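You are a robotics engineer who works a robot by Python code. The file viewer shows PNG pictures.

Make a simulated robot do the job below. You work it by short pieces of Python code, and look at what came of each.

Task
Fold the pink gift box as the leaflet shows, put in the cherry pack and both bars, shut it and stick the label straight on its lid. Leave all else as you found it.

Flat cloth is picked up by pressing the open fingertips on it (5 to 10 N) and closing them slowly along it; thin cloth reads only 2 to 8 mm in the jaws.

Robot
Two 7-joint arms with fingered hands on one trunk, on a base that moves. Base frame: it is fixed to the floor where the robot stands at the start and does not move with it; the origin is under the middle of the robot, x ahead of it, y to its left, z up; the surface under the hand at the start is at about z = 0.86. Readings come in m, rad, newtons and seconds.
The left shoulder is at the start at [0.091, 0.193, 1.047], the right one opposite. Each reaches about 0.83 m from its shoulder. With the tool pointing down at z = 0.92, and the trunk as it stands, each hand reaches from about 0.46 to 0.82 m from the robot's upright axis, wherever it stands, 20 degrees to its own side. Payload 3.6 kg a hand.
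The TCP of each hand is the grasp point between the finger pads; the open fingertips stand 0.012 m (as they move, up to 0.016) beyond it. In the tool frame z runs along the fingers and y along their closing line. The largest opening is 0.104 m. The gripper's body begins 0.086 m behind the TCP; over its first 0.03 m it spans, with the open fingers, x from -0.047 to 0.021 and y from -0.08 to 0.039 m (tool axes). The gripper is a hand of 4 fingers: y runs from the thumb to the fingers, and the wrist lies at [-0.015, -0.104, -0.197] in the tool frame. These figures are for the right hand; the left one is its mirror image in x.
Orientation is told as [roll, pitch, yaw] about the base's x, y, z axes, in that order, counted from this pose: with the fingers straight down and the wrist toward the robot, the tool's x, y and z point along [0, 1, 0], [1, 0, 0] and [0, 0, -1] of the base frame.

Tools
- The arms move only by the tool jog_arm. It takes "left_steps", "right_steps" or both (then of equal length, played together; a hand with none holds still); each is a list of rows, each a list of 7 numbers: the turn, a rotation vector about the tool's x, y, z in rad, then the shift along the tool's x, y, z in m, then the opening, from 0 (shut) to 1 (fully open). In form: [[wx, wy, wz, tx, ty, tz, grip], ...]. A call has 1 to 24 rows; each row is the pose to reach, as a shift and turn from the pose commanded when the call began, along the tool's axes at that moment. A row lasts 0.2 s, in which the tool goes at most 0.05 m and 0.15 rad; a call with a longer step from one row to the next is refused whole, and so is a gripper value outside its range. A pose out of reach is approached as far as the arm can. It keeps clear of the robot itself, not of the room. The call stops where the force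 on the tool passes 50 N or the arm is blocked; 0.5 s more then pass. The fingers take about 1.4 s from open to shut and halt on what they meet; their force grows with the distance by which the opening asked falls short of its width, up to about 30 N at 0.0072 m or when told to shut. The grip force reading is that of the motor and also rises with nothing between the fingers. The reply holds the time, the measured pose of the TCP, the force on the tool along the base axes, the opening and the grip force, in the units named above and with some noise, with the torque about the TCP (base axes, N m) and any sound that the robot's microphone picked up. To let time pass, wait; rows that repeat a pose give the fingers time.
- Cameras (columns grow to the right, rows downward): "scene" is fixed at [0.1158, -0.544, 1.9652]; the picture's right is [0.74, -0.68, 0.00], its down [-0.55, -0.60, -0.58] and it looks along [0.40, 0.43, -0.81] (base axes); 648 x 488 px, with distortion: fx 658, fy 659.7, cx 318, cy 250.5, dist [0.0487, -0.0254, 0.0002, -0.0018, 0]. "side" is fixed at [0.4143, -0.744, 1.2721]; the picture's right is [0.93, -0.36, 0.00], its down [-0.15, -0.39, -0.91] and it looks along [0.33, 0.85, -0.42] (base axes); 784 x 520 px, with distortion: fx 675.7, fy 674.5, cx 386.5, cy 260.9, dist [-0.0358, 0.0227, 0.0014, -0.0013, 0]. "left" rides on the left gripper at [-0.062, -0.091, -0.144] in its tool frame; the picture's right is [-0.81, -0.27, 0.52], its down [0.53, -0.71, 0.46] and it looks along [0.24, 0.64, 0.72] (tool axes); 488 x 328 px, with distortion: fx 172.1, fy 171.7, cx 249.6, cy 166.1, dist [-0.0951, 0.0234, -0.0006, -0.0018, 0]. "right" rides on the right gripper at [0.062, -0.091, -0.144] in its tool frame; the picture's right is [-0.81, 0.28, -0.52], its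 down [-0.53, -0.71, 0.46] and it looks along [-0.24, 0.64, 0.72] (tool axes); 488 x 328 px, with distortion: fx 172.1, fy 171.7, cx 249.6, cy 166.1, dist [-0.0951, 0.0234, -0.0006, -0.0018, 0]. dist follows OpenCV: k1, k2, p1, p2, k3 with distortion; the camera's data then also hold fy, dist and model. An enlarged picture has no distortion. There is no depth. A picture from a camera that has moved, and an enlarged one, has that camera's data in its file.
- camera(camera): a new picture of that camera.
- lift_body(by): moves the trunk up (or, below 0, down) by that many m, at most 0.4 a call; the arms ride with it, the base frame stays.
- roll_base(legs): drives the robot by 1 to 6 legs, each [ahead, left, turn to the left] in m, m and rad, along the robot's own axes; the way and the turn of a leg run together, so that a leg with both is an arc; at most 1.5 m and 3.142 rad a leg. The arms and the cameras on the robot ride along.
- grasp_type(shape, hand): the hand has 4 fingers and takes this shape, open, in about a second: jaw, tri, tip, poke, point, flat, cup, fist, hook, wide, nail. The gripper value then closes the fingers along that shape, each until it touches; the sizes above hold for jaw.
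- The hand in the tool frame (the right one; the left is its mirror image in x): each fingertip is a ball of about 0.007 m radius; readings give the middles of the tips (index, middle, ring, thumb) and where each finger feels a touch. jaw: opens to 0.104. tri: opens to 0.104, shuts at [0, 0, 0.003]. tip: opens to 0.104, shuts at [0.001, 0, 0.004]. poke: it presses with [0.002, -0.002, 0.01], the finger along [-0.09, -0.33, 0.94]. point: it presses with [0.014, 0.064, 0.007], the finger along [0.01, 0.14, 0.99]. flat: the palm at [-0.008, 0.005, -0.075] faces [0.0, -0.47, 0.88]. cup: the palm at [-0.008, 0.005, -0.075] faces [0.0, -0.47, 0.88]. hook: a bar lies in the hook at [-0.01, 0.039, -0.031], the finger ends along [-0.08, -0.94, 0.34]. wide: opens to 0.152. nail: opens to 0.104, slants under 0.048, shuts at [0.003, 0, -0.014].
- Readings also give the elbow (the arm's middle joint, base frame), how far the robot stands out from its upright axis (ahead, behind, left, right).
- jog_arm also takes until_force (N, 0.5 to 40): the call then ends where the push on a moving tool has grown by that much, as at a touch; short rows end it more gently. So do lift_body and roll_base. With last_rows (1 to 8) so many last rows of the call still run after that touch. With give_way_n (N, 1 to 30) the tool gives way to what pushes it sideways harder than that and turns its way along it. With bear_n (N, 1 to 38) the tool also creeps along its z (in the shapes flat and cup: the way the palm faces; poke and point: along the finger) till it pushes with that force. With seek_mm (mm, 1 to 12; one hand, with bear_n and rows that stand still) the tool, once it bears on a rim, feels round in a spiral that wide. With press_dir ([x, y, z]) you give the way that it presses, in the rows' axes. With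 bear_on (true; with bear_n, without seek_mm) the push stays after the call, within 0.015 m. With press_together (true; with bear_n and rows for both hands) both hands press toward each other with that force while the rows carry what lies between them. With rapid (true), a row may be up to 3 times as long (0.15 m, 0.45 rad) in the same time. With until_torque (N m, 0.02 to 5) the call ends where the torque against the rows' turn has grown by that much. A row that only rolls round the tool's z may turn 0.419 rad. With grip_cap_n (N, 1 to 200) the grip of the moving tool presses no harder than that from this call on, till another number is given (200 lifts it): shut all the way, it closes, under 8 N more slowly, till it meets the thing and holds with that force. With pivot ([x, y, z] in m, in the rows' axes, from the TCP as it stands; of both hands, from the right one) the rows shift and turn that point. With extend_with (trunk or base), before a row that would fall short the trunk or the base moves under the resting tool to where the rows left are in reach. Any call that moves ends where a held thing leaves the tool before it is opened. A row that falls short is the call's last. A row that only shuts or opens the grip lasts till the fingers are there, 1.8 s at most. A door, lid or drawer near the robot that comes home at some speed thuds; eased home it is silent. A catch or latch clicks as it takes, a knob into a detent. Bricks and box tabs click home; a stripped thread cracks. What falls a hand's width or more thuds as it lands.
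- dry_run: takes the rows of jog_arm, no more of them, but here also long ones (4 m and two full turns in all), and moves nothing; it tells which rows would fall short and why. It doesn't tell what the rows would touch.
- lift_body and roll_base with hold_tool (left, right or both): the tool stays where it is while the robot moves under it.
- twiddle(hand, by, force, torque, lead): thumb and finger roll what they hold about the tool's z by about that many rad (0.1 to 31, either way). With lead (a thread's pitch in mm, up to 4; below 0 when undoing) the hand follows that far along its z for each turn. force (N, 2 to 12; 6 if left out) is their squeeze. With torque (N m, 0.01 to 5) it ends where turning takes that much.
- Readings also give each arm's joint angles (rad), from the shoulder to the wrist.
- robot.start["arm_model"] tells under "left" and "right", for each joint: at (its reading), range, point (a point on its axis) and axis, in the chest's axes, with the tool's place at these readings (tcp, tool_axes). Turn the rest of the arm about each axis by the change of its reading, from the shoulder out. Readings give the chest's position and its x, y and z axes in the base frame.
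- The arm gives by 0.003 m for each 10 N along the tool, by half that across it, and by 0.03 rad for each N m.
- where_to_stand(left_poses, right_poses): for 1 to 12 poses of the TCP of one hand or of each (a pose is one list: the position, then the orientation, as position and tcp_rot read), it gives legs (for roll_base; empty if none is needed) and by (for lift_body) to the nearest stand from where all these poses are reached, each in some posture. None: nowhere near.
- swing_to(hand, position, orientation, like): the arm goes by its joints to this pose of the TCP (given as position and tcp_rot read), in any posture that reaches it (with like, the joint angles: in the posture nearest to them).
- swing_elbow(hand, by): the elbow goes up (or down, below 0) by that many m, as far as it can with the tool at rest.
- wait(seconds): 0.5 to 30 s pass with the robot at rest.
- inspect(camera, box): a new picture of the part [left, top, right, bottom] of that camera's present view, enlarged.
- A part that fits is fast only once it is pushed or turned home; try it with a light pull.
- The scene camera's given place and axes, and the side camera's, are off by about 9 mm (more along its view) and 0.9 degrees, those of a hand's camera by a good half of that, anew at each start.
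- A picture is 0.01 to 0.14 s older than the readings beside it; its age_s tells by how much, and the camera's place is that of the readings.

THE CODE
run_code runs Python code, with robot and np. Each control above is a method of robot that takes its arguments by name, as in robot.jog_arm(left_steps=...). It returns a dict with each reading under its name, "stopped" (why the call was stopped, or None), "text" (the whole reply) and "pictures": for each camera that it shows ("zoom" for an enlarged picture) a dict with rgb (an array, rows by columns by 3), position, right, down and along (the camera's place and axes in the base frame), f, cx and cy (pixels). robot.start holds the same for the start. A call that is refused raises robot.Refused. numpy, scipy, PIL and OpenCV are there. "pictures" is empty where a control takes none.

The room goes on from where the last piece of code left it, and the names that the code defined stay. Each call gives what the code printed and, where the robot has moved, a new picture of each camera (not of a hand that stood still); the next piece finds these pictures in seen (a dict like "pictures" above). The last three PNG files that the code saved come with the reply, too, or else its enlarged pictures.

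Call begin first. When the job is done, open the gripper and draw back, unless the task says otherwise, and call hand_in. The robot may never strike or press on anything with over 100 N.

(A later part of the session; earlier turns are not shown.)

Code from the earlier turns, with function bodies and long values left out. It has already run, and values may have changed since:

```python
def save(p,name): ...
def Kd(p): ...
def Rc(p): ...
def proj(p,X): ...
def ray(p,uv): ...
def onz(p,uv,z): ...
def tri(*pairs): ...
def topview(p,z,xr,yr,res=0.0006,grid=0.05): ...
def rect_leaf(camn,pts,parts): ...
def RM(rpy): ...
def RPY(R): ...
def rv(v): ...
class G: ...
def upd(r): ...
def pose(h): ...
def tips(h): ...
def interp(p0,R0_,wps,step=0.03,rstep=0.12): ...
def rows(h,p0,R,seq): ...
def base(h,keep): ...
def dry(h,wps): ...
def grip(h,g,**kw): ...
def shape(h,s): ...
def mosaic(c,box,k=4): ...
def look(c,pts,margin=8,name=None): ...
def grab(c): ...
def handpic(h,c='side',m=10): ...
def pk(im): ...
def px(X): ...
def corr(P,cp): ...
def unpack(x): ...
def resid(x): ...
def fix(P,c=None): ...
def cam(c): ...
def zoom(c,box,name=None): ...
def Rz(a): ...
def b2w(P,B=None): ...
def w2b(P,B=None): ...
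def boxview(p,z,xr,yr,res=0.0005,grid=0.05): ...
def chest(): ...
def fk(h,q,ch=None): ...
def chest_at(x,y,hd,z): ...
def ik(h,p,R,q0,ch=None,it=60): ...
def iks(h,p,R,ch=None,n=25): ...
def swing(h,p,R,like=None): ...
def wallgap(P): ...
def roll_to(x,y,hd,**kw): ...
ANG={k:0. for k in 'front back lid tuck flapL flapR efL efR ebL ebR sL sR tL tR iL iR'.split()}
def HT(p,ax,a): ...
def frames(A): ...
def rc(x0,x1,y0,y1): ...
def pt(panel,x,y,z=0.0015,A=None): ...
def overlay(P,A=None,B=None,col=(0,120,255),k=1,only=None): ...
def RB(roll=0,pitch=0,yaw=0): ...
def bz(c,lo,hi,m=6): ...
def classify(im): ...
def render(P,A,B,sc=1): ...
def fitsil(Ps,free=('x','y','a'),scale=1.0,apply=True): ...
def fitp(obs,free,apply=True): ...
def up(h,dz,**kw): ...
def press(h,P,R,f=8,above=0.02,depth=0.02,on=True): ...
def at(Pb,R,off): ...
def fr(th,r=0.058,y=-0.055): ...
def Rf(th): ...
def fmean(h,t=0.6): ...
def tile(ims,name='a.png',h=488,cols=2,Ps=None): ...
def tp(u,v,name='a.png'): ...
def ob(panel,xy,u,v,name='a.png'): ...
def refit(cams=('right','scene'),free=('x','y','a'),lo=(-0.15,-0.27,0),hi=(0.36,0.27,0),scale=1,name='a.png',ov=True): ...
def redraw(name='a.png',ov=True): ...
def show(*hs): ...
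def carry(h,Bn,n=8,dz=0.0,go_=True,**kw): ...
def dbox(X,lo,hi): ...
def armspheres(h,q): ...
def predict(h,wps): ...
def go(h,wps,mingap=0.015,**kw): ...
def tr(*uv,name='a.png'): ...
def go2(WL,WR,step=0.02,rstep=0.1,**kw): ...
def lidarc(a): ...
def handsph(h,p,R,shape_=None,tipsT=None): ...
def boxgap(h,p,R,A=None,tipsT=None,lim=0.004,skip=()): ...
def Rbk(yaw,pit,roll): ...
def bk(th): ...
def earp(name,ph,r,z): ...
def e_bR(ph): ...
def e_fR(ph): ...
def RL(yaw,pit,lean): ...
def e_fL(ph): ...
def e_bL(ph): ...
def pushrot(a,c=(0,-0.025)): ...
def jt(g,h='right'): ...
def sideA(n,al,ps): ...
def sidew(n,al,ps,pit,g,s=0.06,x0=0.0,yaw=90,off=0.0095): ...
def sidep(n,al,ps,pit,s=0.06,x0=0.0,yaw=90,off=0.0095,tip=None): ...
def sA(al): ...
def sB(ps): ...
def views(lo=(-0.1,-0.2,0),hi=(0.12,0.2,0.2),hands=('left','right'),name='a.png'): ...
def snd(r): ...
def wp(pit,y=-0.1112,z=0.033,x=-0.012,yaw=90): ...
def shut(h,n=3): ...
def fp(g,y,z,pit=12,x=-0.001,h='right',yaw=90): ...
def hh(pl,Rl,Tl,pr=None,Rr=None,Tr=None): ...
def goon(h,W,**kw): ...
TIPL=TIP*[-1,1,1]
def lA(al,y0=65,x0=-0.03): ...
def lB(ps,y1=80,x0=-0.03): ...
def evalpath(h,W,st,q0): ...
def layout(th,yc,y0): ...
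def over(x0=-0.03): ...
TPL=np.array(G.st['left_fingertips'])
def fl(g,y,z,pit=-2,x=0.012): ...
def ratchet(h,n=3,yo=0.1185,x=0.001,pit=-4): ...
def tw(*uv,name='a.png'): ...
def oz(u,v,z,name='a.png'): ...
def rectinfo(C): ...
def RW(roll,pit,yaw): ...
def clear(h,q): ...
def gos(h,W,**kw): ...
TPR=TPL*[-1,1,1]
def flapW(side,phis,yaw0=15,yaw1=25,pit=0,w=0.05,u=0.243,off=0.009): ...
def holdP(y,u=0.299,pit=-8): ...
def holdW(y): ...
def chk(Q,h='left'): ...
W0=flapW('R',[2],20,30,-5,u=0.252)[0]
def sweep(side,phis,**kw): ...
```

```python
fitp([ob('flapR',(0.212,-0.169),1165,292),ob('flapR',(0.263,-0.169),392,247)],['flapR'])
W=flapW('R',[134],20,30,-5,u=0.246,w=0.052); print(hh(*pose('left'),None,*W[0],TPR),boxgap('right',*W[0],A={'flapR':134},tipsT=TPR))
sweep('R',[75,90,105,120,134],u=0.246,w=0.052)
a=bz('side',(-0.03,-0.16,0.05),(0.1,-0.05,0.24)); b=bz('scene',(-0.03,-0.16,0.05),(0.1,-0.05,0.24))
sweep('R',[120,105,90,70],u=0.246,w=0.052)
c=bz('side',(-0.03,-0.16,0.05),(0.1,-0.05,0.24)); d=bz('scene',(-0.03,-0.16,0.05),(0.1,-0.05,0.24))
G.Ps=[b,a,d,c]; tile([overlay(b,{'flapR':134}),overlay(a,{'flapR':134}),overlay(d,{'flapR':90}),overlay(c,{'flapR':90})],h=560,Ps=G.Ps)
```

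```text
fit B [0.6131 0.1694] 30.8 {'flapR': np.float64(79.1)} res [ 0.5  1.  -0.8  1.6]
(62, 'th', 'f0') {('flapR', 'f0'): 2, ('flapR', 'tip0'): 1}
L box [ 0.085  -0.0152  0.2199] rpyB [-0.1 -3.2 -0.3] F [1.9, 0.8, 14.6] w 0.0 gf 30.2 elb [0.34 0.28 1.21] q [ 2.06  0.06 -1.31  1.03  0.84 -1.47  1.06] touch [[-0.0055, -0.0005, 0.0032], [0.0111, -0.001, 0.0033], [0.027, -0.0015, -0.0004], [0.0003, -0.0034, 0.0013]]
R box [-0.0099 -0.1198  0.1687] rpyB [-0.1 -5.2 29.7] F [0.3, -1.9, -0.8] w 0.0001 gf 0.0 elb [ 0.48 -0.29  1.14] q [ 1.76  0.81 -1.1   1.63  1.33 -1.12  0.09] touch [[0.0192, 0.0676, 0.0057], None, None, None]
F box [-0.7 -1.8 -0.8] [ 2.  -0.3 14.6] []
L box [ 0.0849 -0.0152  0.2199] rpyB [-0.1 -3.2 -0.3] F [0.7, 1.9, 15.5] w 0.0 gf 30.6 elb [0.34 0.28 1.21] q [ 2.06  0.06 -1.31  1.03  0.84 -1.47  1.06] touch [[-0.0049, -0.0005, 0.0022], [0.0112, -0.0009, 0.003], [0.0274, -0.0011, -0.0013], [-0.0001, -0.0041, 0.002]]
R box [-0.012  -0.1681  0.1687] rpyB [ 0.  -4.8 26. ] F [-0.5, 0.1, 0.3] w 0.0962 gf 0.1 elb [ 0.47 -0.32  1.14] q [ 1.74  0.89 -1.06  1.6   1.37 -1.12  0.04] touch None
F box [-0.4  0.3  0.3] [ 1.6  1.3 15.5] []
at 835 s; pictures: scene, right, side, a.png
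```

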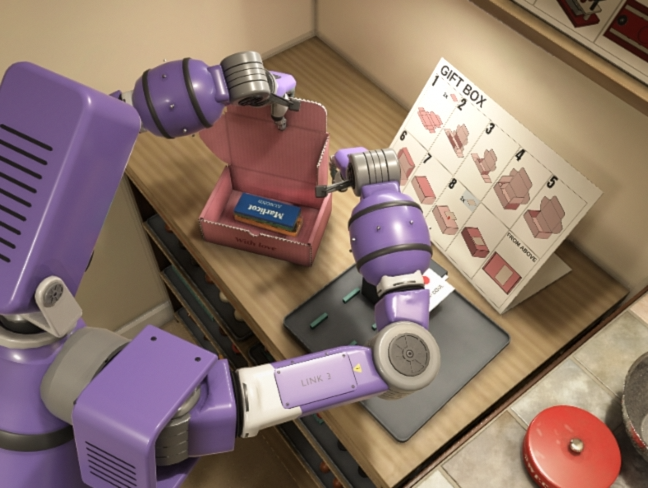

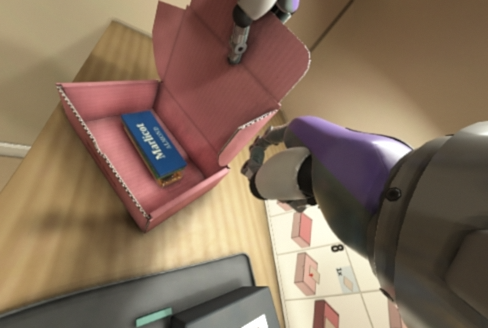

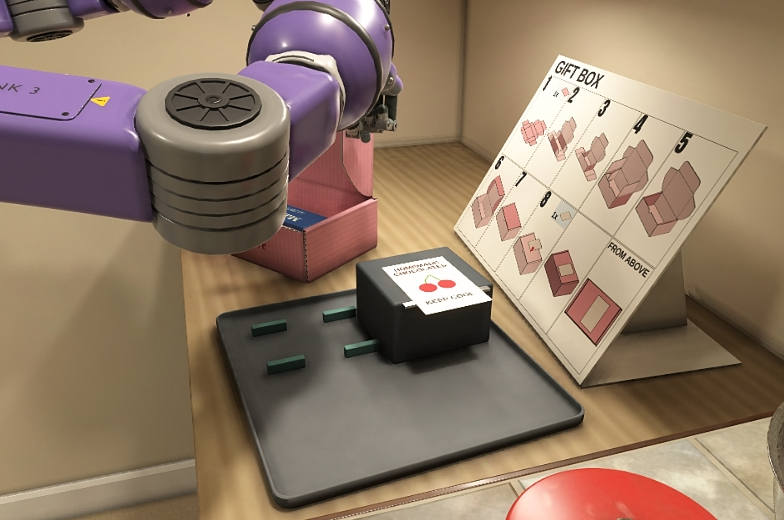

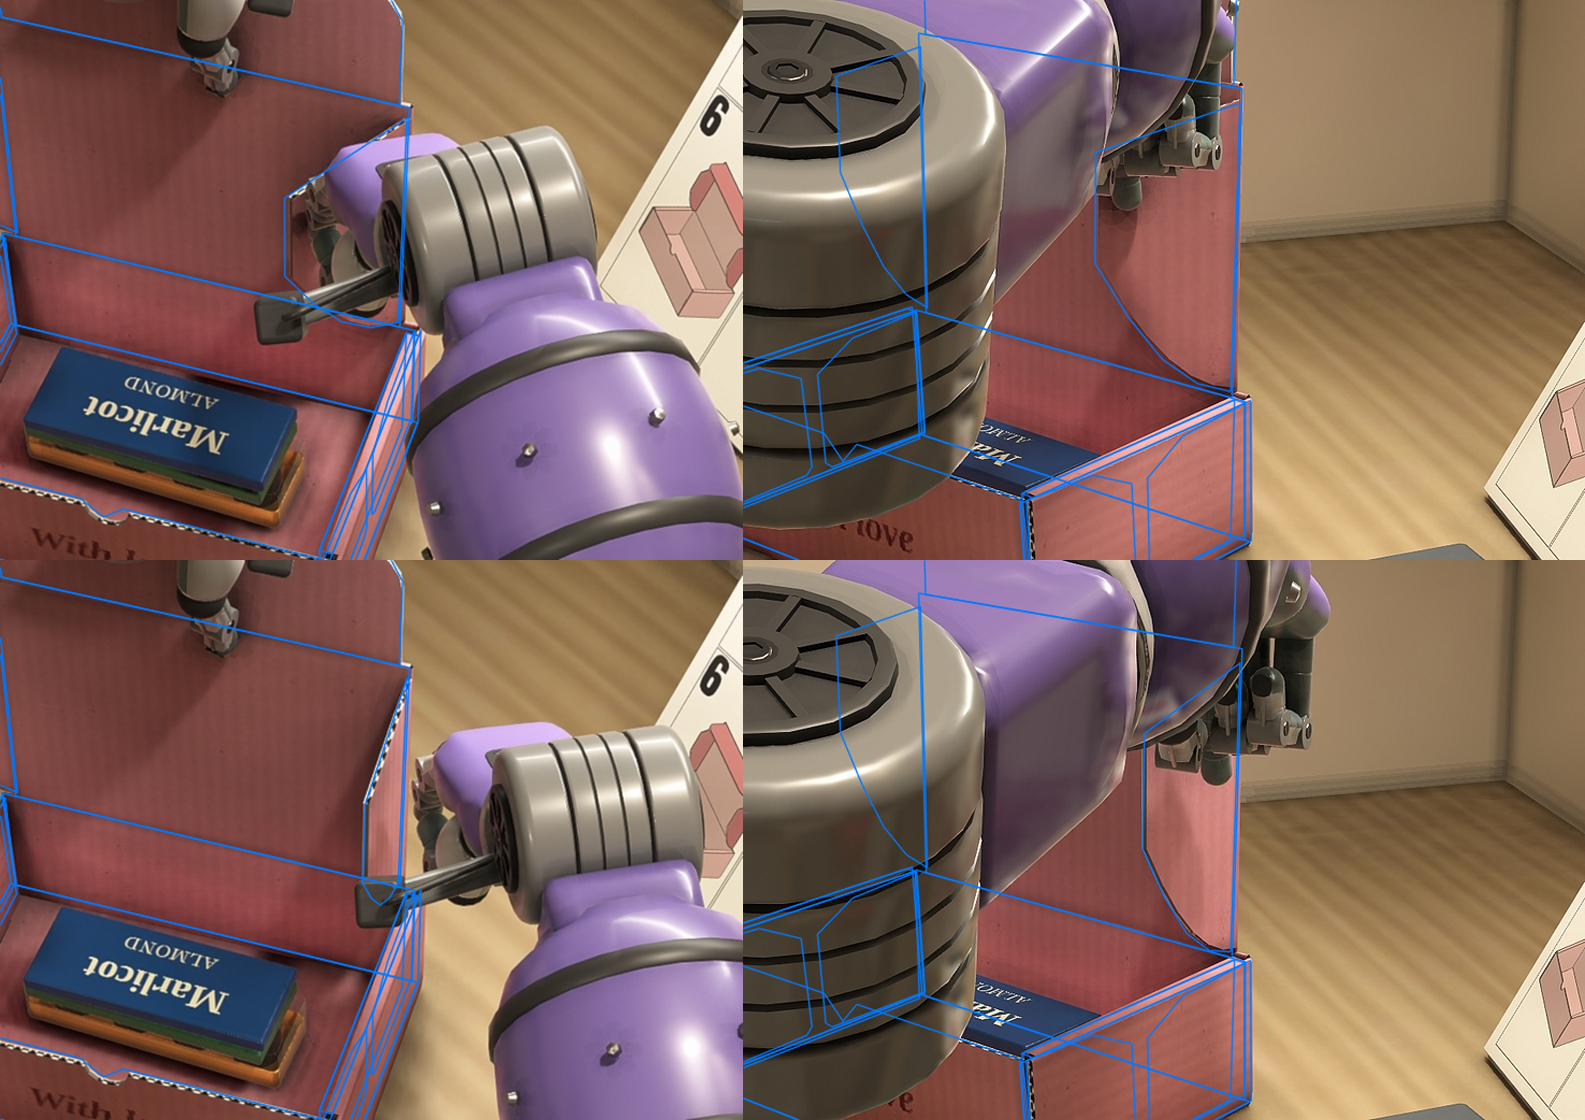

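```python
ANG['flapR']=90
gos('right',[(b2w([-0.05,-0.2,0.23]),RB(0,-5,20)),(b2w([-0.06,-0.2,0.30]),RB(0,-5,15))])
p,R=pose('left'); goon('left',[(p+[0,0,0.002],R,0)]*2)
r=grip('left',0.35); show('left')
p,R=pose('left'); goon('left',[(p+b2w([0.004,0,0.1])-b2w([0,0,0]),R,0.35)],step=0.015)
Wl=[(b2w([0.03,0.19,0.31]),RB(0,-5,-20))]; print(predict('left',Wl)); gos('left',Wl)
shape('left','point'); shape('right','jaw'); grip('right',0.35); show()
print(G.st['left_fingertips'])
views((-0.1,-0.2,0.0),(0.14,0.2,0.3)); redraw()
```

```text
R box [-0.06   -0.2008  0.3028] rpyB [ 0.1 -5.2 14.6] F [-0.5, 0.6, -0.7] w 0.0962 gf 0.0 elb [ 0.46 -0.34  1.2 ] q [ 1.99  0.98 -0.98  1.71  1.41 -1.42  0.28] touch None
L box [ 0.085  -0.0151  0.22  ] rpyB [-0.1 -3.  -0.3] F [0.4, -0.1, 10.8] w 0.0 gf 30.4 elb [0.34 0.28 1.21] q [ 2.06  0.06 -1.31  1.03  0.84 -1.47  1.06] touch [[-0.0054, -0.0012, 0.0034], [0.0109, -0.0012, 0.003], [0.0272, -0.0007, -0.0015], [0.0004, -0.0043, 0.0012]]
L box [ 0.0856 -0.0138  0.2185] rpyB [-0.1 -3.  -0.3] F [0.0, -0.2, -0.7] w 0.0369 gf 0.0 elb [0.34 0.28 1.21] q [ 2.06  0.06 -1.31  1.03  0.84 -1.47  1.06] touch None
L box [ 0.0886 -0.0139  0.3141] rpyB [-0.1 -2.8 -0. ] F [-0.7, -0.2, -0.2] w 0.0371 gf 0.1 elb [0.34 0.25 1.26] q [ 2.21 -0.04 -1.22  0.79  0.89 -1.53  0.9 ] touch None
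{'ok': True, 'near': 'wall', 'gap': 0.138, 'margin': 0.41, 'q': array([ 2.02,  0.76, -1.03,  1.68,  1.16, -1.53,  0.62]), 'elb': array([0.19, 0.45, 1.21])}
L box [0.0287 0.1883 0.3099] rpyB [  0.1  -5.  -20.1] F [0.5, -0.9, 0.1] w 0.0371 gf 0.0 elb [0.19 0.45 1.21] q [ 2.06  0.76 -1.08  1.68  1.18 -1.51  0.64] touch None
L box [0.0288 0.1879 0.31  ] rpyB [  0.3  -4.9 -20. ] F [0.1, -0.3, -0.1] w 0.0 gf 0.1 elb [0.19 0.44 1.22] q [ 2.06  0.76 -1.08  1.68  1.18 -1.51  0.64] touch None
R box [-0.0623 -0.2016  0.3018] rpyB [-0.  -5.  14.7] F [0.9, 0.1, -0.5] w 0.0358 gf 0.2 elb [ 0.46 -0.34  1.2 ] q [ 1.97  0.98 -0.97  1.72  1.4  -1.42  0.28] touch None
[[-0.0143, 0.0628, -0.0002], [0.0092, -0.0075, -0.0571], [0.0244, -0.0092, -0.0615], [-0.0188, 0.031, -0.027]]
at 848 s; pictures: scene, right, left, side, a.png
```

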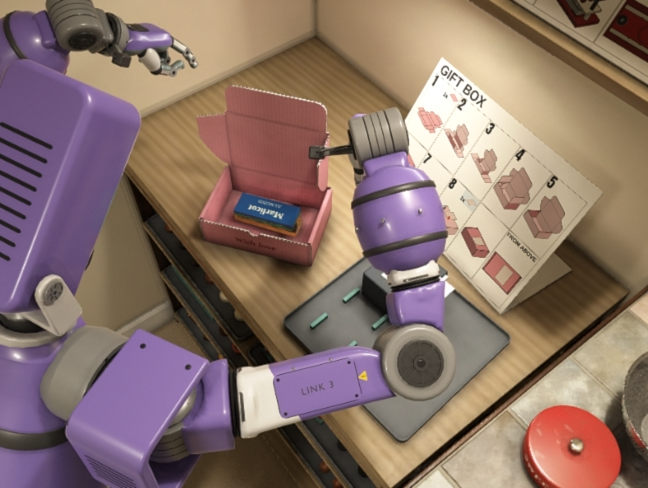

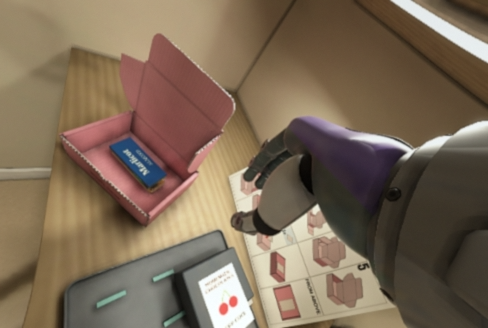

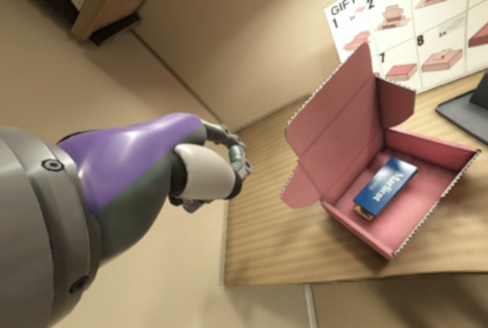

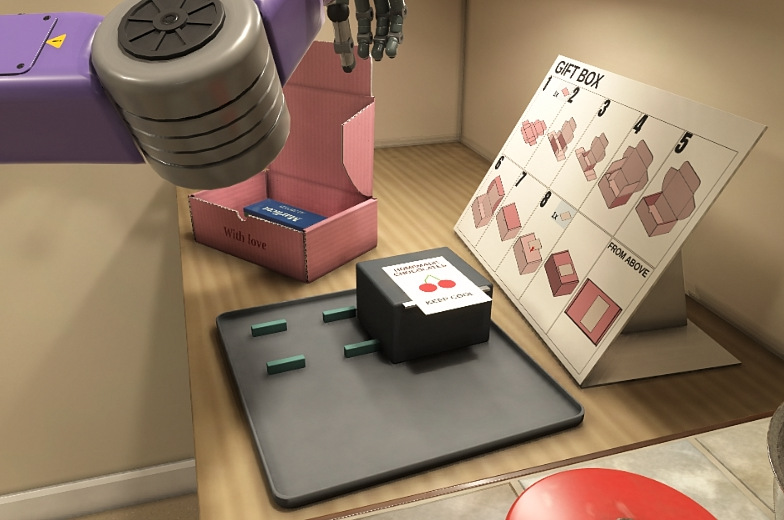

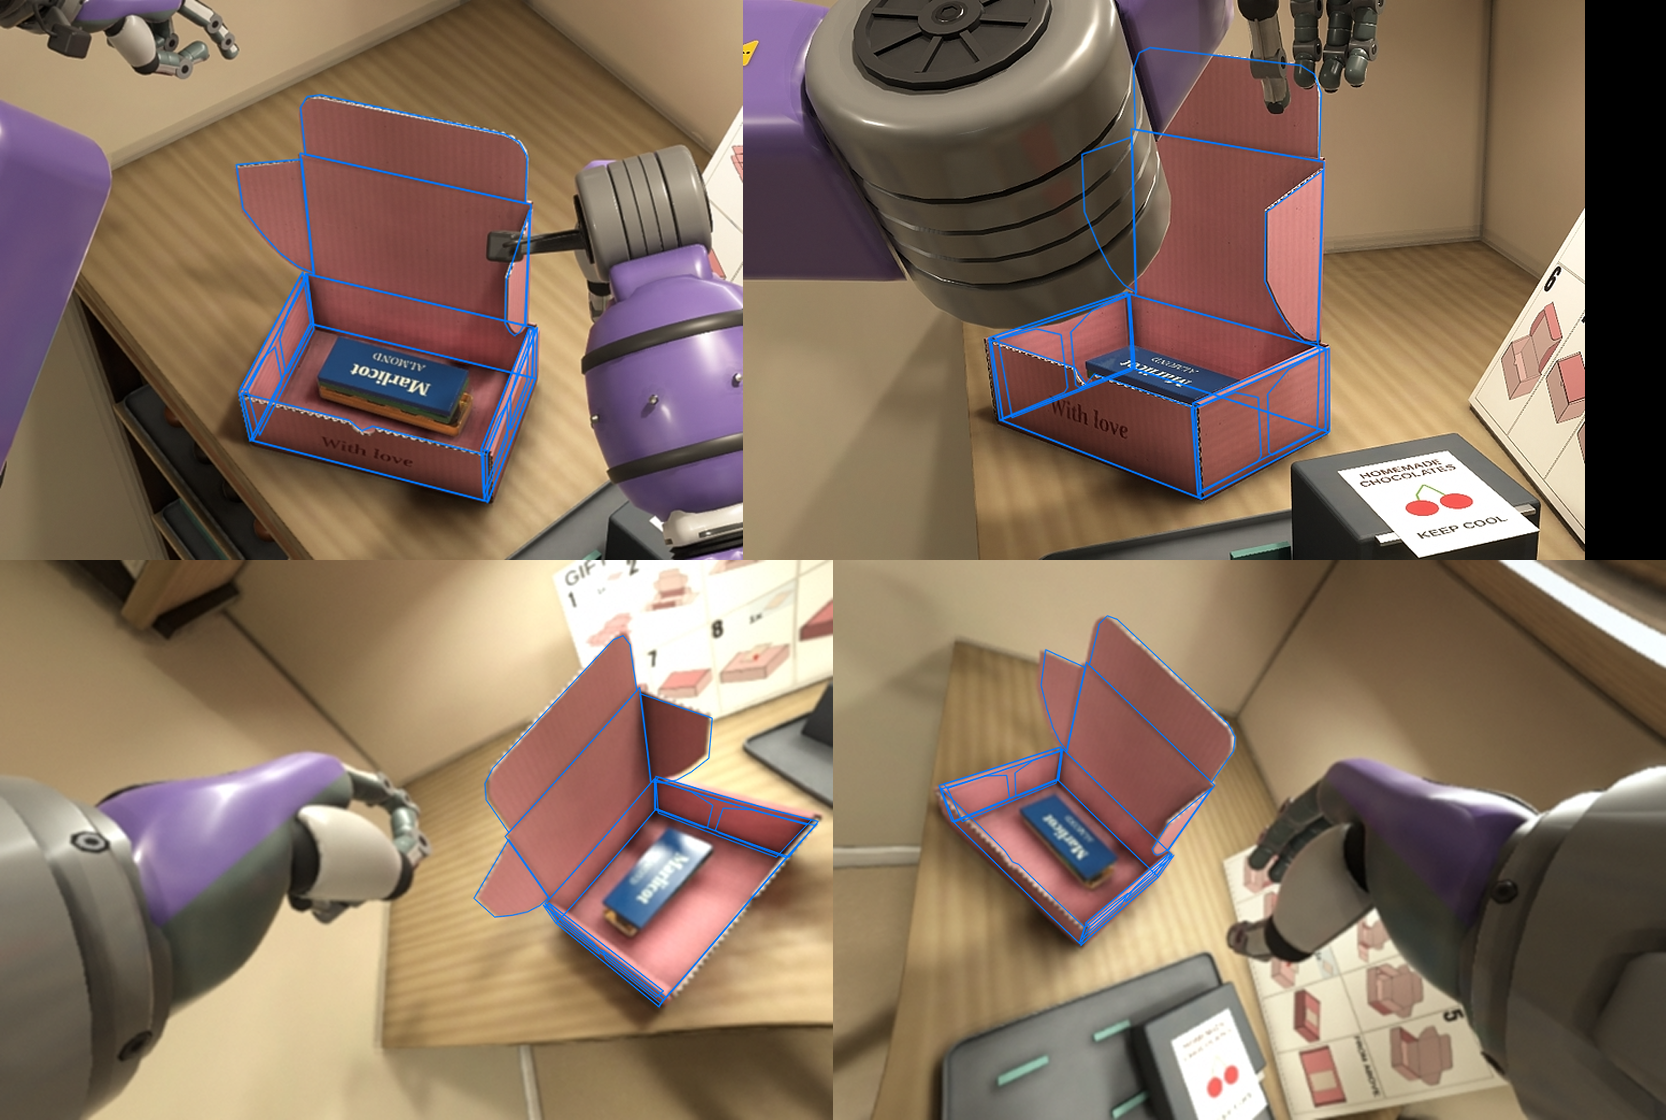

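```python
W0=flapW('L',[-12],20,30,-5,u=0.252)[0]
print(boxgap('left',*W0,tipsT=TPL),predict('left',[(W0[0]+[0,0,0.055],W0[1]),W0]))
gos('left',[(W0[0]+[0,0,0.055],W0[1])]); gos('left',[W0],step=0.01,until_force=2.5)
p,R=holdP(0.015,u=0.300,pit=-3)
W=[(b2w([-0.02,-0.08,0.325]),RB(0,-6,10),0.35),(p+b2w([0.003,0,0.095])-b2w([0,0,0]),R,0.35)]
pr=predict('right',W+[(p,R)]); print(pr, hh(*pose('left'),None,*W[-1][:2],jt(.35)), hh(*pose('left'),None,p,R,jt(.35)))
assert pr['ok']
gos('right',W)
gos('right',[(p,R,0.35)],step=0.012,until_force=3)
```

```text
{} {'ok': True, 'near': 'wall', 'gap': 0.133, 'margin': 0.55, 'q': array([ 1.8 ,  0.81, -1.17,  1.73,  0.99, -1.25,  0.7 ]), 'elb': array([0.18, 0.45, 1.15])}
L box [0.0526 0.1858 0.2254] rpyB [ -0.1  -4.9 -20. ] F [0.9, -0.3, 0.4] w 0.0 gf 0.1 elb [0.19 0.45 1.18] q [ 1.93  0.78 -1.15  1.68  1.09 -1.34  0.65] touch None
L box [0.0467 0.1847 0.1719] rpyB [ -0.1  -4.9 -19.8] F [0.5, 0.8, -0.3] w 0.0 gf 0.1 elb [0.18 0.45 1.15] q [ 1.82  0.82 -1.18  1.75  1.   -1.26  0.71] touch None
{'ok': True, 'near': 'pot', 'gap': 0.177, 'margin': 0.49, 'q': array([ 2.04,  0.22, -1.26,  1.18,  0.97, -1.36,  0.77]), 'elb': array([ 0.49, -0.11,  1.2 ])} (123, 'wrist', 'cam') (78, 'cam', 'cam')
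R box [0.0912 0.0162 0.3205] rpyB [-0.3 -2.8 -0.1] F [-0.1, -0.2, 0.6] w 0.0358 gf 0.1 elb [ 0.48 -0.08  1.26] q [ 2.22  0.12 -1.2   0.94  1.06 -1.44  0.62] touch None
R box [0.0833 0.0135 0.227 ] rpyB [ 0.2 -2.9 -0. ] F [-0.5, -0.4, 0.7] w 0.0358 gf 0.2 elb [ 0.49 -0.11  1.2 ] q [ 2.05  0.23 -1.27  1.18  0.99 -1.35  0.77] touch None
at 859 s; pictures: scene, right, left, side
```

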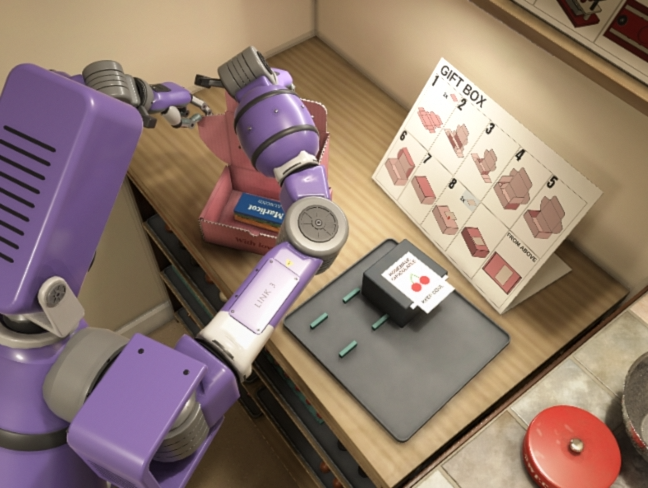

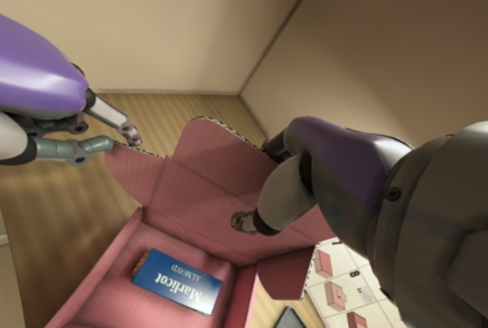

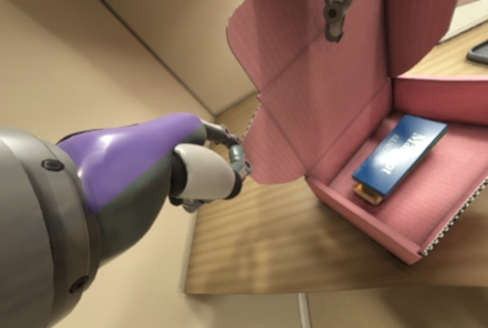

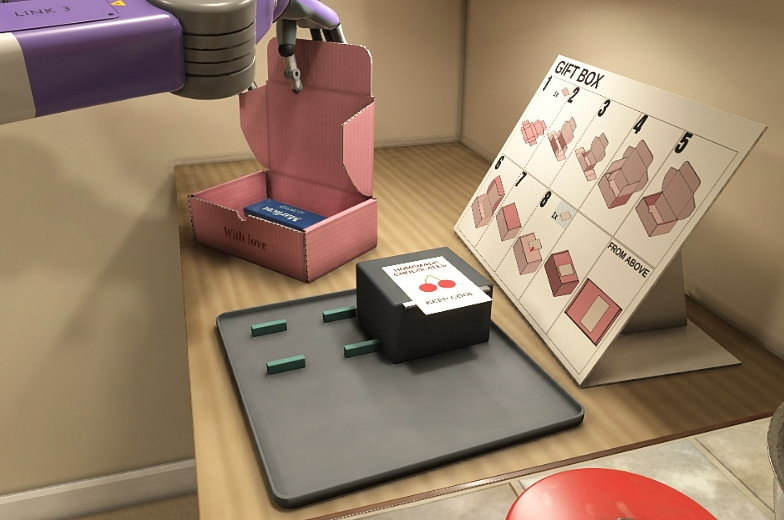

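```python
p,R=holdP(0.015,u=0.297,pit=-3); gos('right',[(p,R,0.35)]*2)
shut('right'); 
p,R=pose('right'); r=go('right',[(p,R,0)]*6,bear_n=15,bear_on=True)
print([hh(*w,TPL) for w in flapW('L',[0,45,90,132],20,30,-5,u=0.246,w=0.052)])
sweep('L',[-4,5],u=0.25)
sweep('L',[15,25,35,50],u=0.246)
ANG['flapL']=50
views((-0.1,-0.05,0.0),(0.14,0.2,0.3)); redraw()
```

```text
R box [0.0859 0.0141 0.2225] rpyB [ 0.  -3.2  0.2] F [-0.4, -0.6, -0.3] w 0.0358 gf 0.1 elb [ 0.49 -0.11  1.2 ] q [ 2.05  0.23 -1.28  1.18  0.98 -1.34  0.77] touch None
shut w 0.0 30.2 [-0.4, -1.1, -0.1] []
R box [0.0873 0.0148 0.2207] rpyB [ 0.1 -3.8  0.4] F [1.3, -0.2, 14.8] w 0.0 gf 29.8 elb [ 0.49 -0.11  1.19] q [ 2.04  0.23 -1.27  1.18  0.97 -1.33  0.77] touch [[0.0055, 0.0024, 0.0016], [-0.0099, 0.0016, 0.0013], [-0.0273, 0.0024, 0.0001], [0.0001, -0.0006, 0.0032]]
[(87, 'cam', 'cam'), (110, 'palm', 'cam'), (91, 'palm', 'cam'), (66, 'flange', 'cam')]
L box [0.0361 0.19   0.173 ] rpyB [ -0.   -5.3 -20.2] F [1.1, 0.9, 1.6] w 0.0003 gf 0.0 elb [0.17 0.46 1.15] q [ 1.83  0.86 -1.18  1.8   1.01 -1.25  0.73] touch [[-0.0172, 0.0563, -0.0157], None, None, None]
R box [0.087  0.0147 0.2207] rpyB [ 0.1 -3.8  0.6] F [-0.8, -2.1, 14.4] w 0.0 gf 29.5 elb [ 0.49 -0.11  1.19] q [ 2.04  0.23 -1.27  1.18  0.97 -1.33  0.77] touch [[0.0067, 0.002, 0.0018], [-0.0093, 0.0019, 0.0026], [-0.0273, 0.0013, 0.0004], [0.0, -0.0013, 0.003]]
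F box [1.4 0.2 1.6] [-1.8 -1.4 14.4] []
L box [-0.0014  0.183   0.1673] rpyB [ -0.   -4.8 -23.9] F [1.1, 1.6, 0.5] w 0.096 gf 0.1 elb [0.15 0.46 1.15] q [ 1.8   0.91 -1.17  1.95  1.02 -1.27  0.75] touch [[-0.0205, 0.0573, -0.0209], None, None, None]
R box [0.0869 0.0147 0.2207] rpyB [ 0.1 -3.8  0.4] F [0.0, -1.7, 14.6] w 0.0 gf 30.4 elb [ 0.49 -0.11  1.19] q [ 2.04  0.23 -1.27  1.18  0.97 -1.33  0.77] touch [[0.0065, 0.0024, 0.0019], [-0.0095, 0.0007, 0.0018], [-0.0268, 0.0013, -0.0004], [0.0007, -0.0012, 0.003]]
F box [1.8 0.8 0.5] [-0.9 -1.5 14.6] []
at 867 s; pictures: scene, right, left, side, a.png
```

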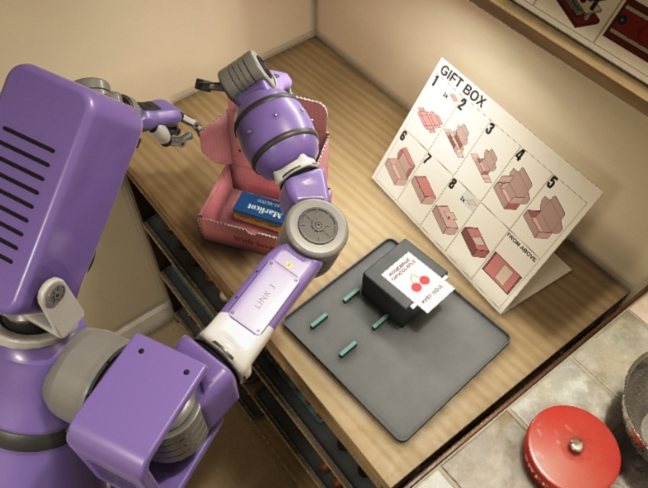

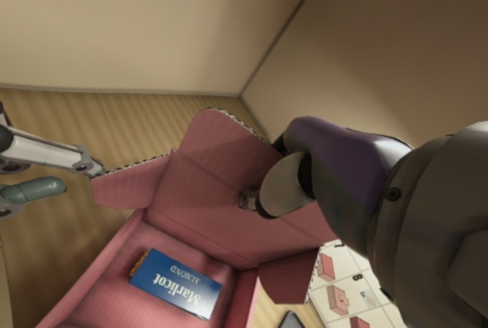

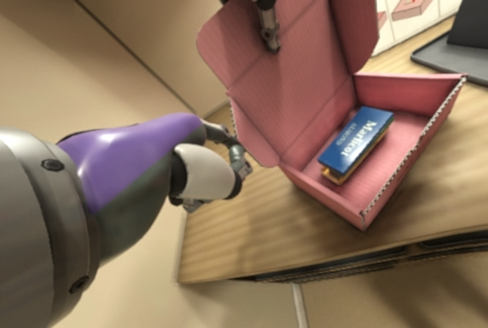

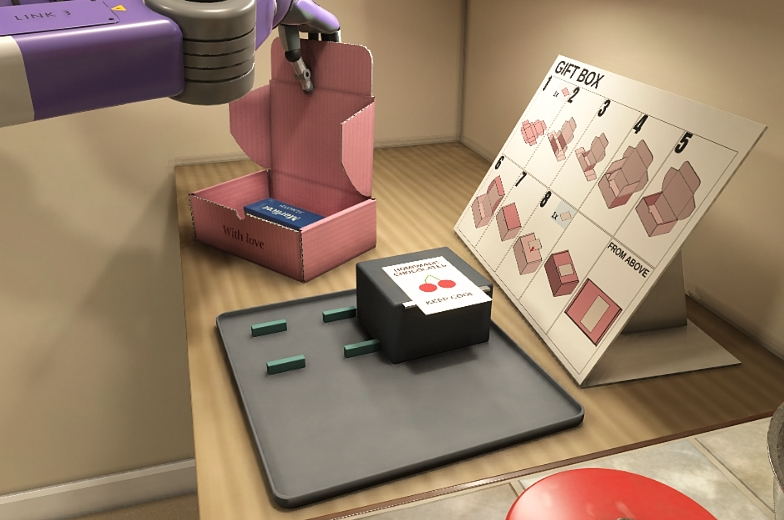

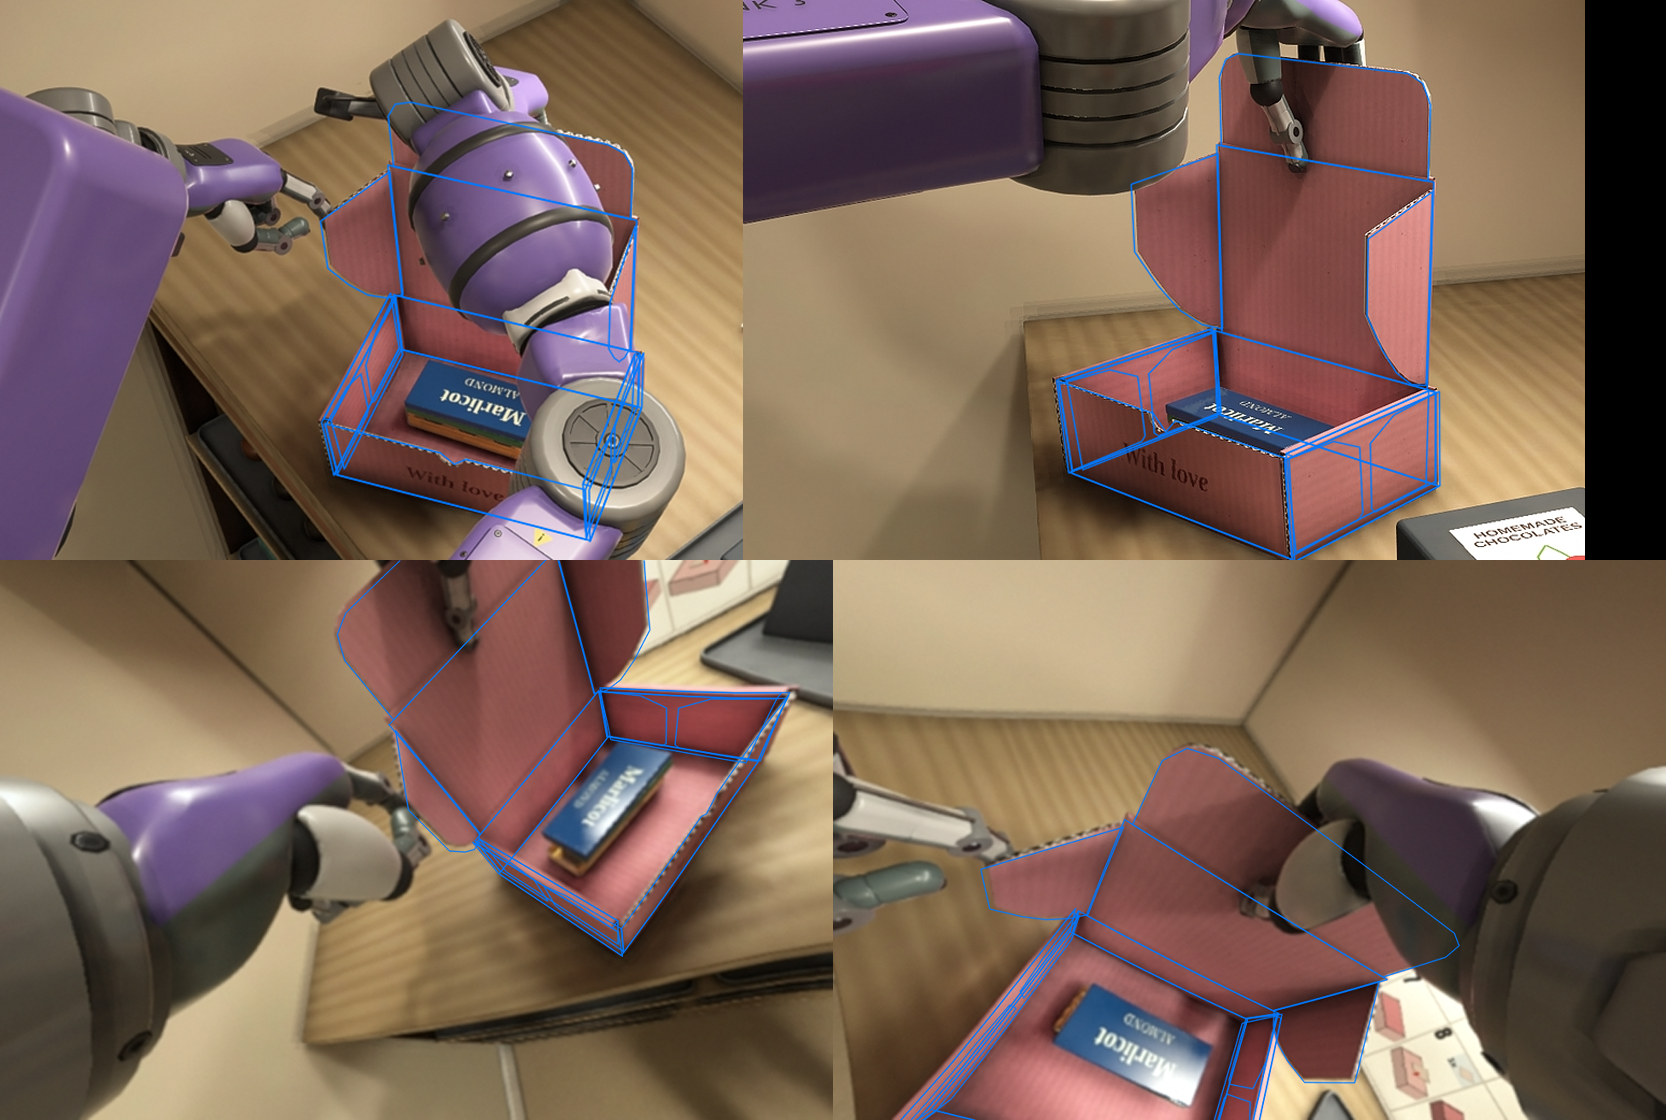

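```python
sweep('L',[60,70,80,90],u=0.246,w=0.05)
sweep('L',[100,110,120,131],u=0.246,w=0.051)
a=bz('side',(-0.03,0.03,0.05),(0.1,0.16,0.24)); b=cam('right'); b['cam']='right'; b['tool']=pose('right')
sweep('L',[120,105,90,70],u=0.246,w=0.051)
c=bz('side',(-0.03,0.03,0.05),(0.1,0.16,0.24)); d=bz('scene',(-0.03,0.03,0.05),(0.1,0.16,0.24))
G.Ps=[b,a,d,c]; tile([overlay(b,{'flapL':131},k=2),overlay(a,{'flapL':131}),overlay(d,{'flapL':90}),overlay(c,{'flapL':90})],h=560,Ps=G.Ps)
```

```text
L box [-0.0187  0.154   0.1707] rpyB [  0.   -5.  -26.8] F [-0.2, 1.4, -0.2] w 0.096 gf 0.2 elb [0.17 0.46 1.15] q [ 1.8   0.86 -1.19  1.98  1.01 -1.29  0.78] touch [[-0.02, 0.0683, -0.0028], None, None, None]
R box [0.0877 0.0148 0.2204] rpyB [ 0.1 -3.8  0.4] F [1.3, -2.4, 14.1] w 0.0 gf 30.2 elb [ 0.49 -0.11  1.2 ] q [ 2.03  0.23 -1.28  1.18  0.97 -1.32  0.77] touch [[0.0063, 0.0019, 0.0015], [-0.0113, 0.0024, 0.0019], [-0.0265, 0.0012, -0.001], [0.0014, -0.0015, 0.003]]
F box [ 0.5  1.3 -0.2] [-0.1 -2.7 14.1] []
L box [-0.01    0.1208  0.1697] rpyB [  0.   -5.4 -30.3] F [-1.9, 1.2, 0.0] w 0.096 gf 0.2 elb [0.19 0.45 1.15] q [ 1.81  0.77 -1.2   1.91  1.   -1.27  0.74] touch [[-0.0195, 0.067, 0.0021], None, None, None]
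R box [0.0877 0.0146 0.2202] rpyB [ 0.1 -3.8  0.4] F [2.0, -1.8, 15.1] w 0.0 gf 29.6 elb [ 0.49 -0.11  1.2 ] q [ 2.03  0.23 -1.28  1.18  0.96 -1.32  0.77] touch [[0.0057, 0.0016, 0.0017], [-0.0103, 0.0017, 0.0014], [-0.027, 0.0014, -0.0013], [0.0014, -0.0015, 0.0027]]
F box [-1.  2.  0.] [ 0.8 -2.6 15.1] []
L box [-0.0118  0.1716  0.168 ] rpyB [  0.2  -4.6 -25.7] F [-0.2, -0.8, 0.3] w 0.0 gf 0.1 elb [0.16 0.46 1.15] q [ 1.79  0.89 -1.19  1.97  1.02 -1.27  0.76] touch None
R box [0.0877 0.0163 0.2196] rpyB [ 0.2 -3.8  0.6] F [0.7, -1.0, 15.1] w 0.0 gf 29.6 elb [ 0.49 -0.11  1.2 ] q [ 2.02  0.23 -1.28  1.18  0.96 -1.31  0.77] touch [[0.0058, 0.0018, 0.0016], [-0.0117, 0.0012, 0.0019], [-0.0276, 0.0021, -0.0011], [0.0001, -0.0016, 0.0033]]
F box [-0.6 -0.6  0.3] [ 0.1 -1.2 15.1] []
at 875 s; pictures: scene, left, side, a.png
```

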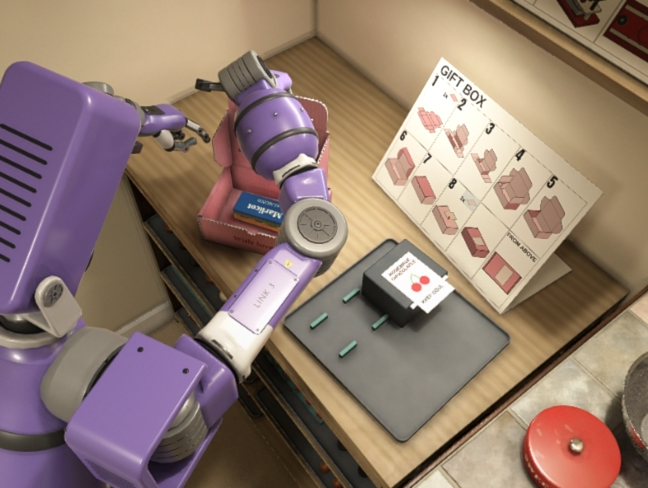

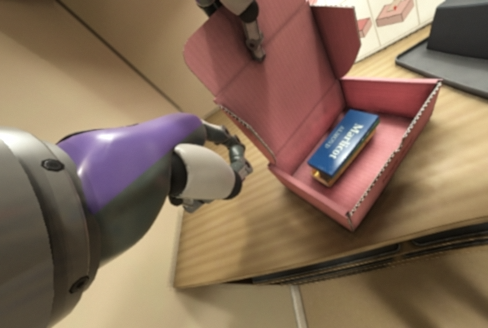

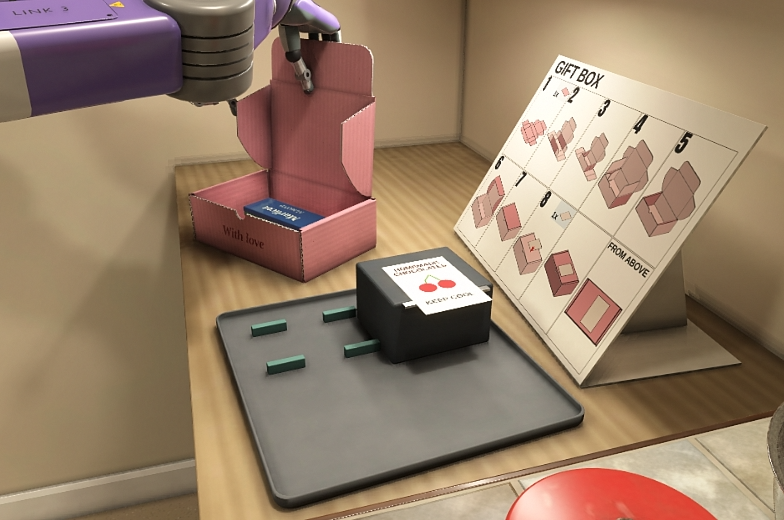

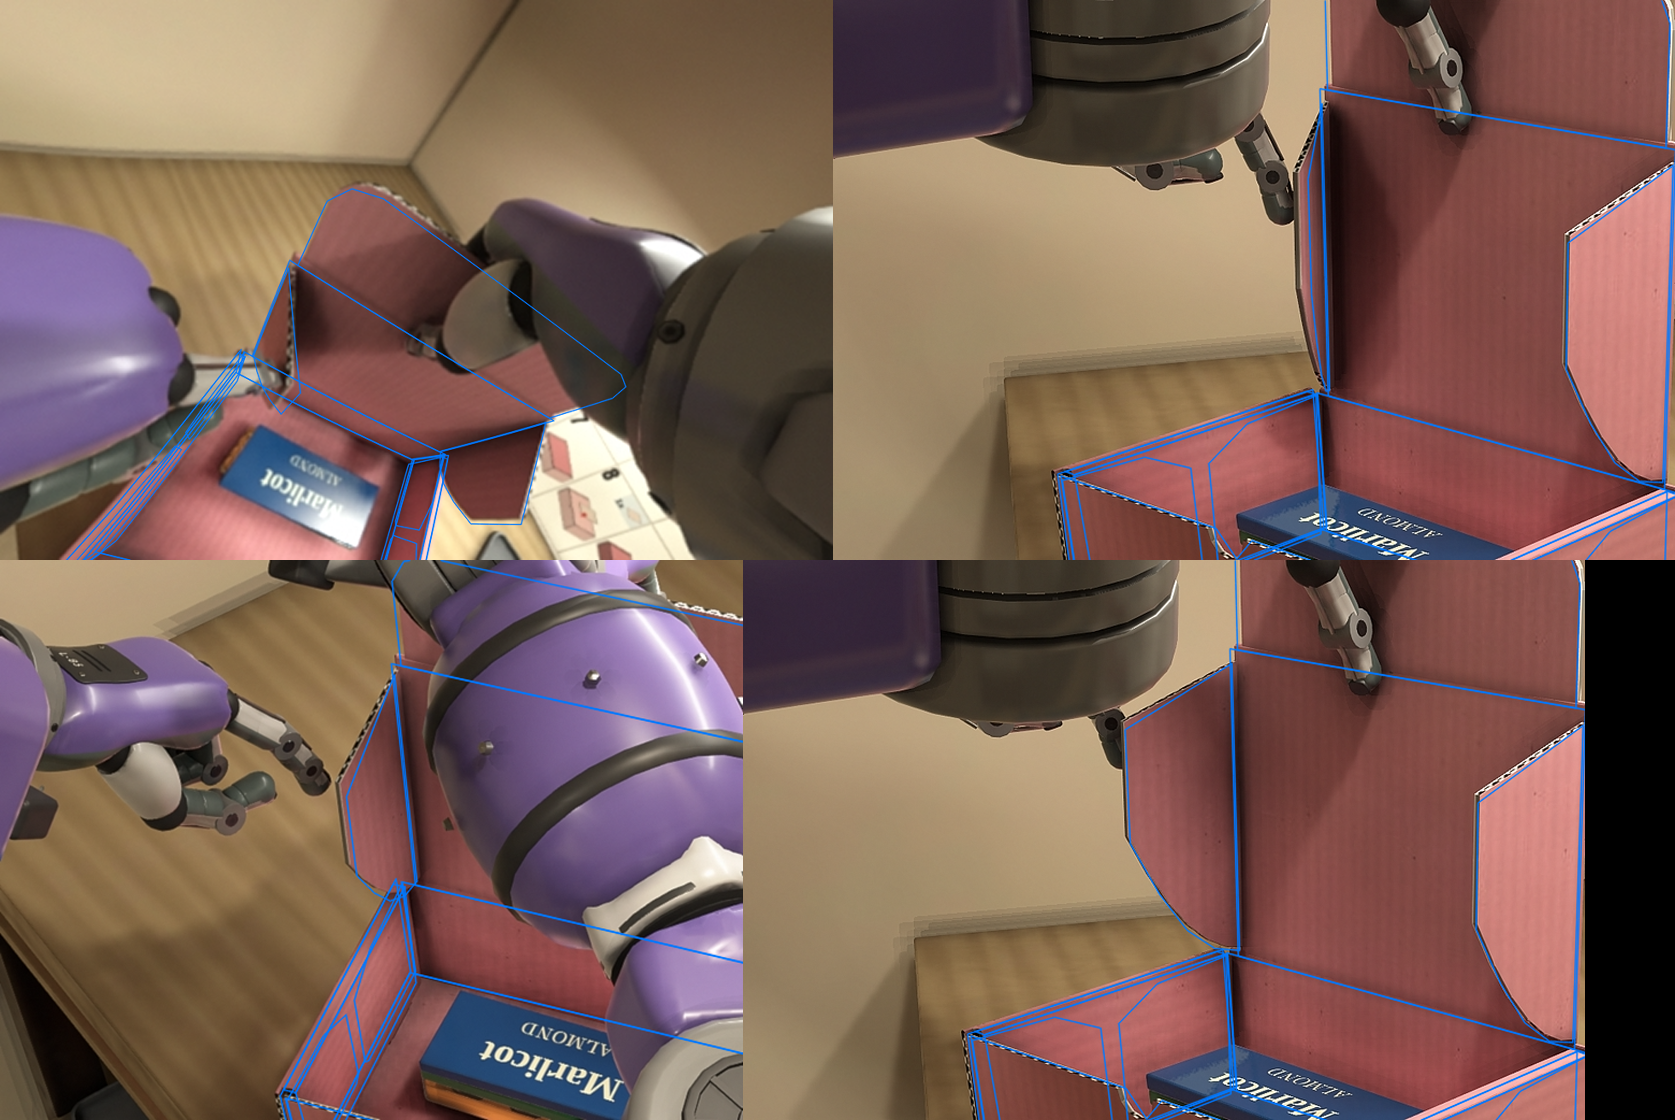

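```python
ANG['flapL']=88
def tuckW(phis,s=0.05,y=0.0,lid=-3,dz=0):
    W=[]
    for ph in phis:
        pit=np.interp(ph,[0,15,30,50,75,102],[-3,-22,-38,-55,-70,-80])
        W.append(at(pt('tuck',0.2925+s,y,A={'tuck':ph,'lid':lid})+[0,0,dz],RB(0,pit,0),[0,0,0.003]))
    return W
phs=[0,8,15,30,50,75,90,102]
W=tuckW(phs); print(predict('right',W))
for ph,w in zip(phs,W): print(ph,np.round(w2b(w[0]),3),boxgap('right',*w,A={'tuck':ph},tipsT=jt(0.03),lim=0.01,skip=('tuck',)))
for yaw,pit in ((-75,-12),(-60,-15),(-45,-20),(-90,-12)):
    H=at([-0.02,0.114,0.0825],RB(0,pit,yaw),TIPL)
    print(yaw,pit,predict('left',[(H[0]+[0,0,0.1],H[1]),H]),min(hh(*H,TPL,*w,jt(0.03)) for w in W))
    print('   ',[boxgap('left',*H,A={'lid':b,'tuck':100},tipsT=TPL,lim=0.003,skip=('sL','tL','iL')) for b in (0,30,45,55,63,70,80)])
```

```text
{'ok': True, 'near': 'tray', 'gap': 0.055, 'margin': 0.55, 'q': array([ 1.49,  0.55, -1.5 ,  1.8 , -1.05, -1.22,  1.89]), 'elb': array([ 0.46, -0.22,  1.05])}
0 [ 0.088 -0.     0.272] {}
8 [ 0.08  -0.     0.271] {}
15 [ 0.074 -0.     0.271] {}
30 [ 0.061 -0.     0.266] {}
50 [0.046 0.    0.255] {}
75 [ 0.035 -0.     0.236] {}
90 [0.032 0.    0.223] {}
102 [0.032 0.    0.212] {}
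-75 -12 {'ok': True, 'near': 'wall', 'gap': 0.117, 'margin': 0.56, 'q': array([ 1.51,  0.94, -1.13,  1.63,  1.79, -0.89, -0.71]), 'elb': array([0.12, 0.46, 1.1 ])} (105, 'f0', 'cam')
    [{}, {}, {('flapL', 'f0'): 0, ('flapL', 'tip0'): -1}, {('flapL', 'f0'): 1, ('flapL', 'tip0'): -1}, {('flapL', 'f0'): 1, ('flapL', 'tip0'): -1}, {('flapL', 'f0'): 2, ('flapL', 'tip0'): 0}, {('lid', 'f0'): 1, ('flapL', 'f0'): 2, ('flapL', 'tip0'): 0}]
-60 -15 {'ok': True, 'near': 'wall', 'gap': 0.113, 'margin': 0.52, 'q': array([ 1.49,  1.06, -1.21,  1.88,  1.44, -0.63, -0.19]), 'elb': array([0.09, 0.47, 1.11])} (101, 'f0', 'cam')
    [{}, {}, {('flapL', 'f0'): 1, ('flapL', 'tip0'): -1}, {('flapL', 'f0'): 1, ('flapL', 'tip0'): -1}, {('flapL', 'f0'): 2, ('flapL', 'tip0'): -1}, {('flapL', 'f0'): 2, ('flapL', 'tip0'): 0}, {('lid', 'f0'): 2, ('flapL', 'f0'): 3, ('flapL', 'tip0'): 0}]
-45 -20 {'ok': True, 'near': 'wall', 'gap': 0.112, 'margin': 0.34, 'q': array([ 1.39,  1.1 , -1.23,  2.09,  0.72, -0.59,  0.6 ]), 'elb': array([0.07, 0.47, 1.1 ])} (95, 'f0', 'cam')
    [{}, {}, {('flapL', 'f0'): 1, ('flapL', 'tip0'): -1}, {('flapL', 'f0'): 1, ('flapL', 'tip0'): -1}, {('flapL', 'f0'): 2, ('flapL', 'tip0'): 0}, {('flapL', 'f0'): 2, ('flapL', 'tip0'): 0}, {('lid', 'f0'): 2, ('flapL', 'f0'): 3, ('flapL', 'tip0'): 0}]
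-90 -12 {'ok': True, 'near': 'wall', 'gap': 0.119, 'margin': 0.57, 'q': array([ 1.55,  0.79, -1.08,  1.34,  1.95, -1.16, -1.09]), 'elb': array([0.17, 0.44, 1.09])} (107, 'f0', 'cam')
    [{}, {}, {('flapL', 'f0'): 0, ('flapL', 'tip0'): -1}, {('flapL', 'f0'): 1, ('flapL', 'tip0'): -1}, {('flapL', 'f0'): 1, ('flapL', 'tip0'): -1}, {('flapL', 'f0'): 2, ('flapL', 'tip0'): 0}, {('lid', 'f0'): 1, ('flapL', 'f0'): 2, ('flapL', 'tip0'): 0}]
at 875 s; pictures: none, as the robot has not moved
```

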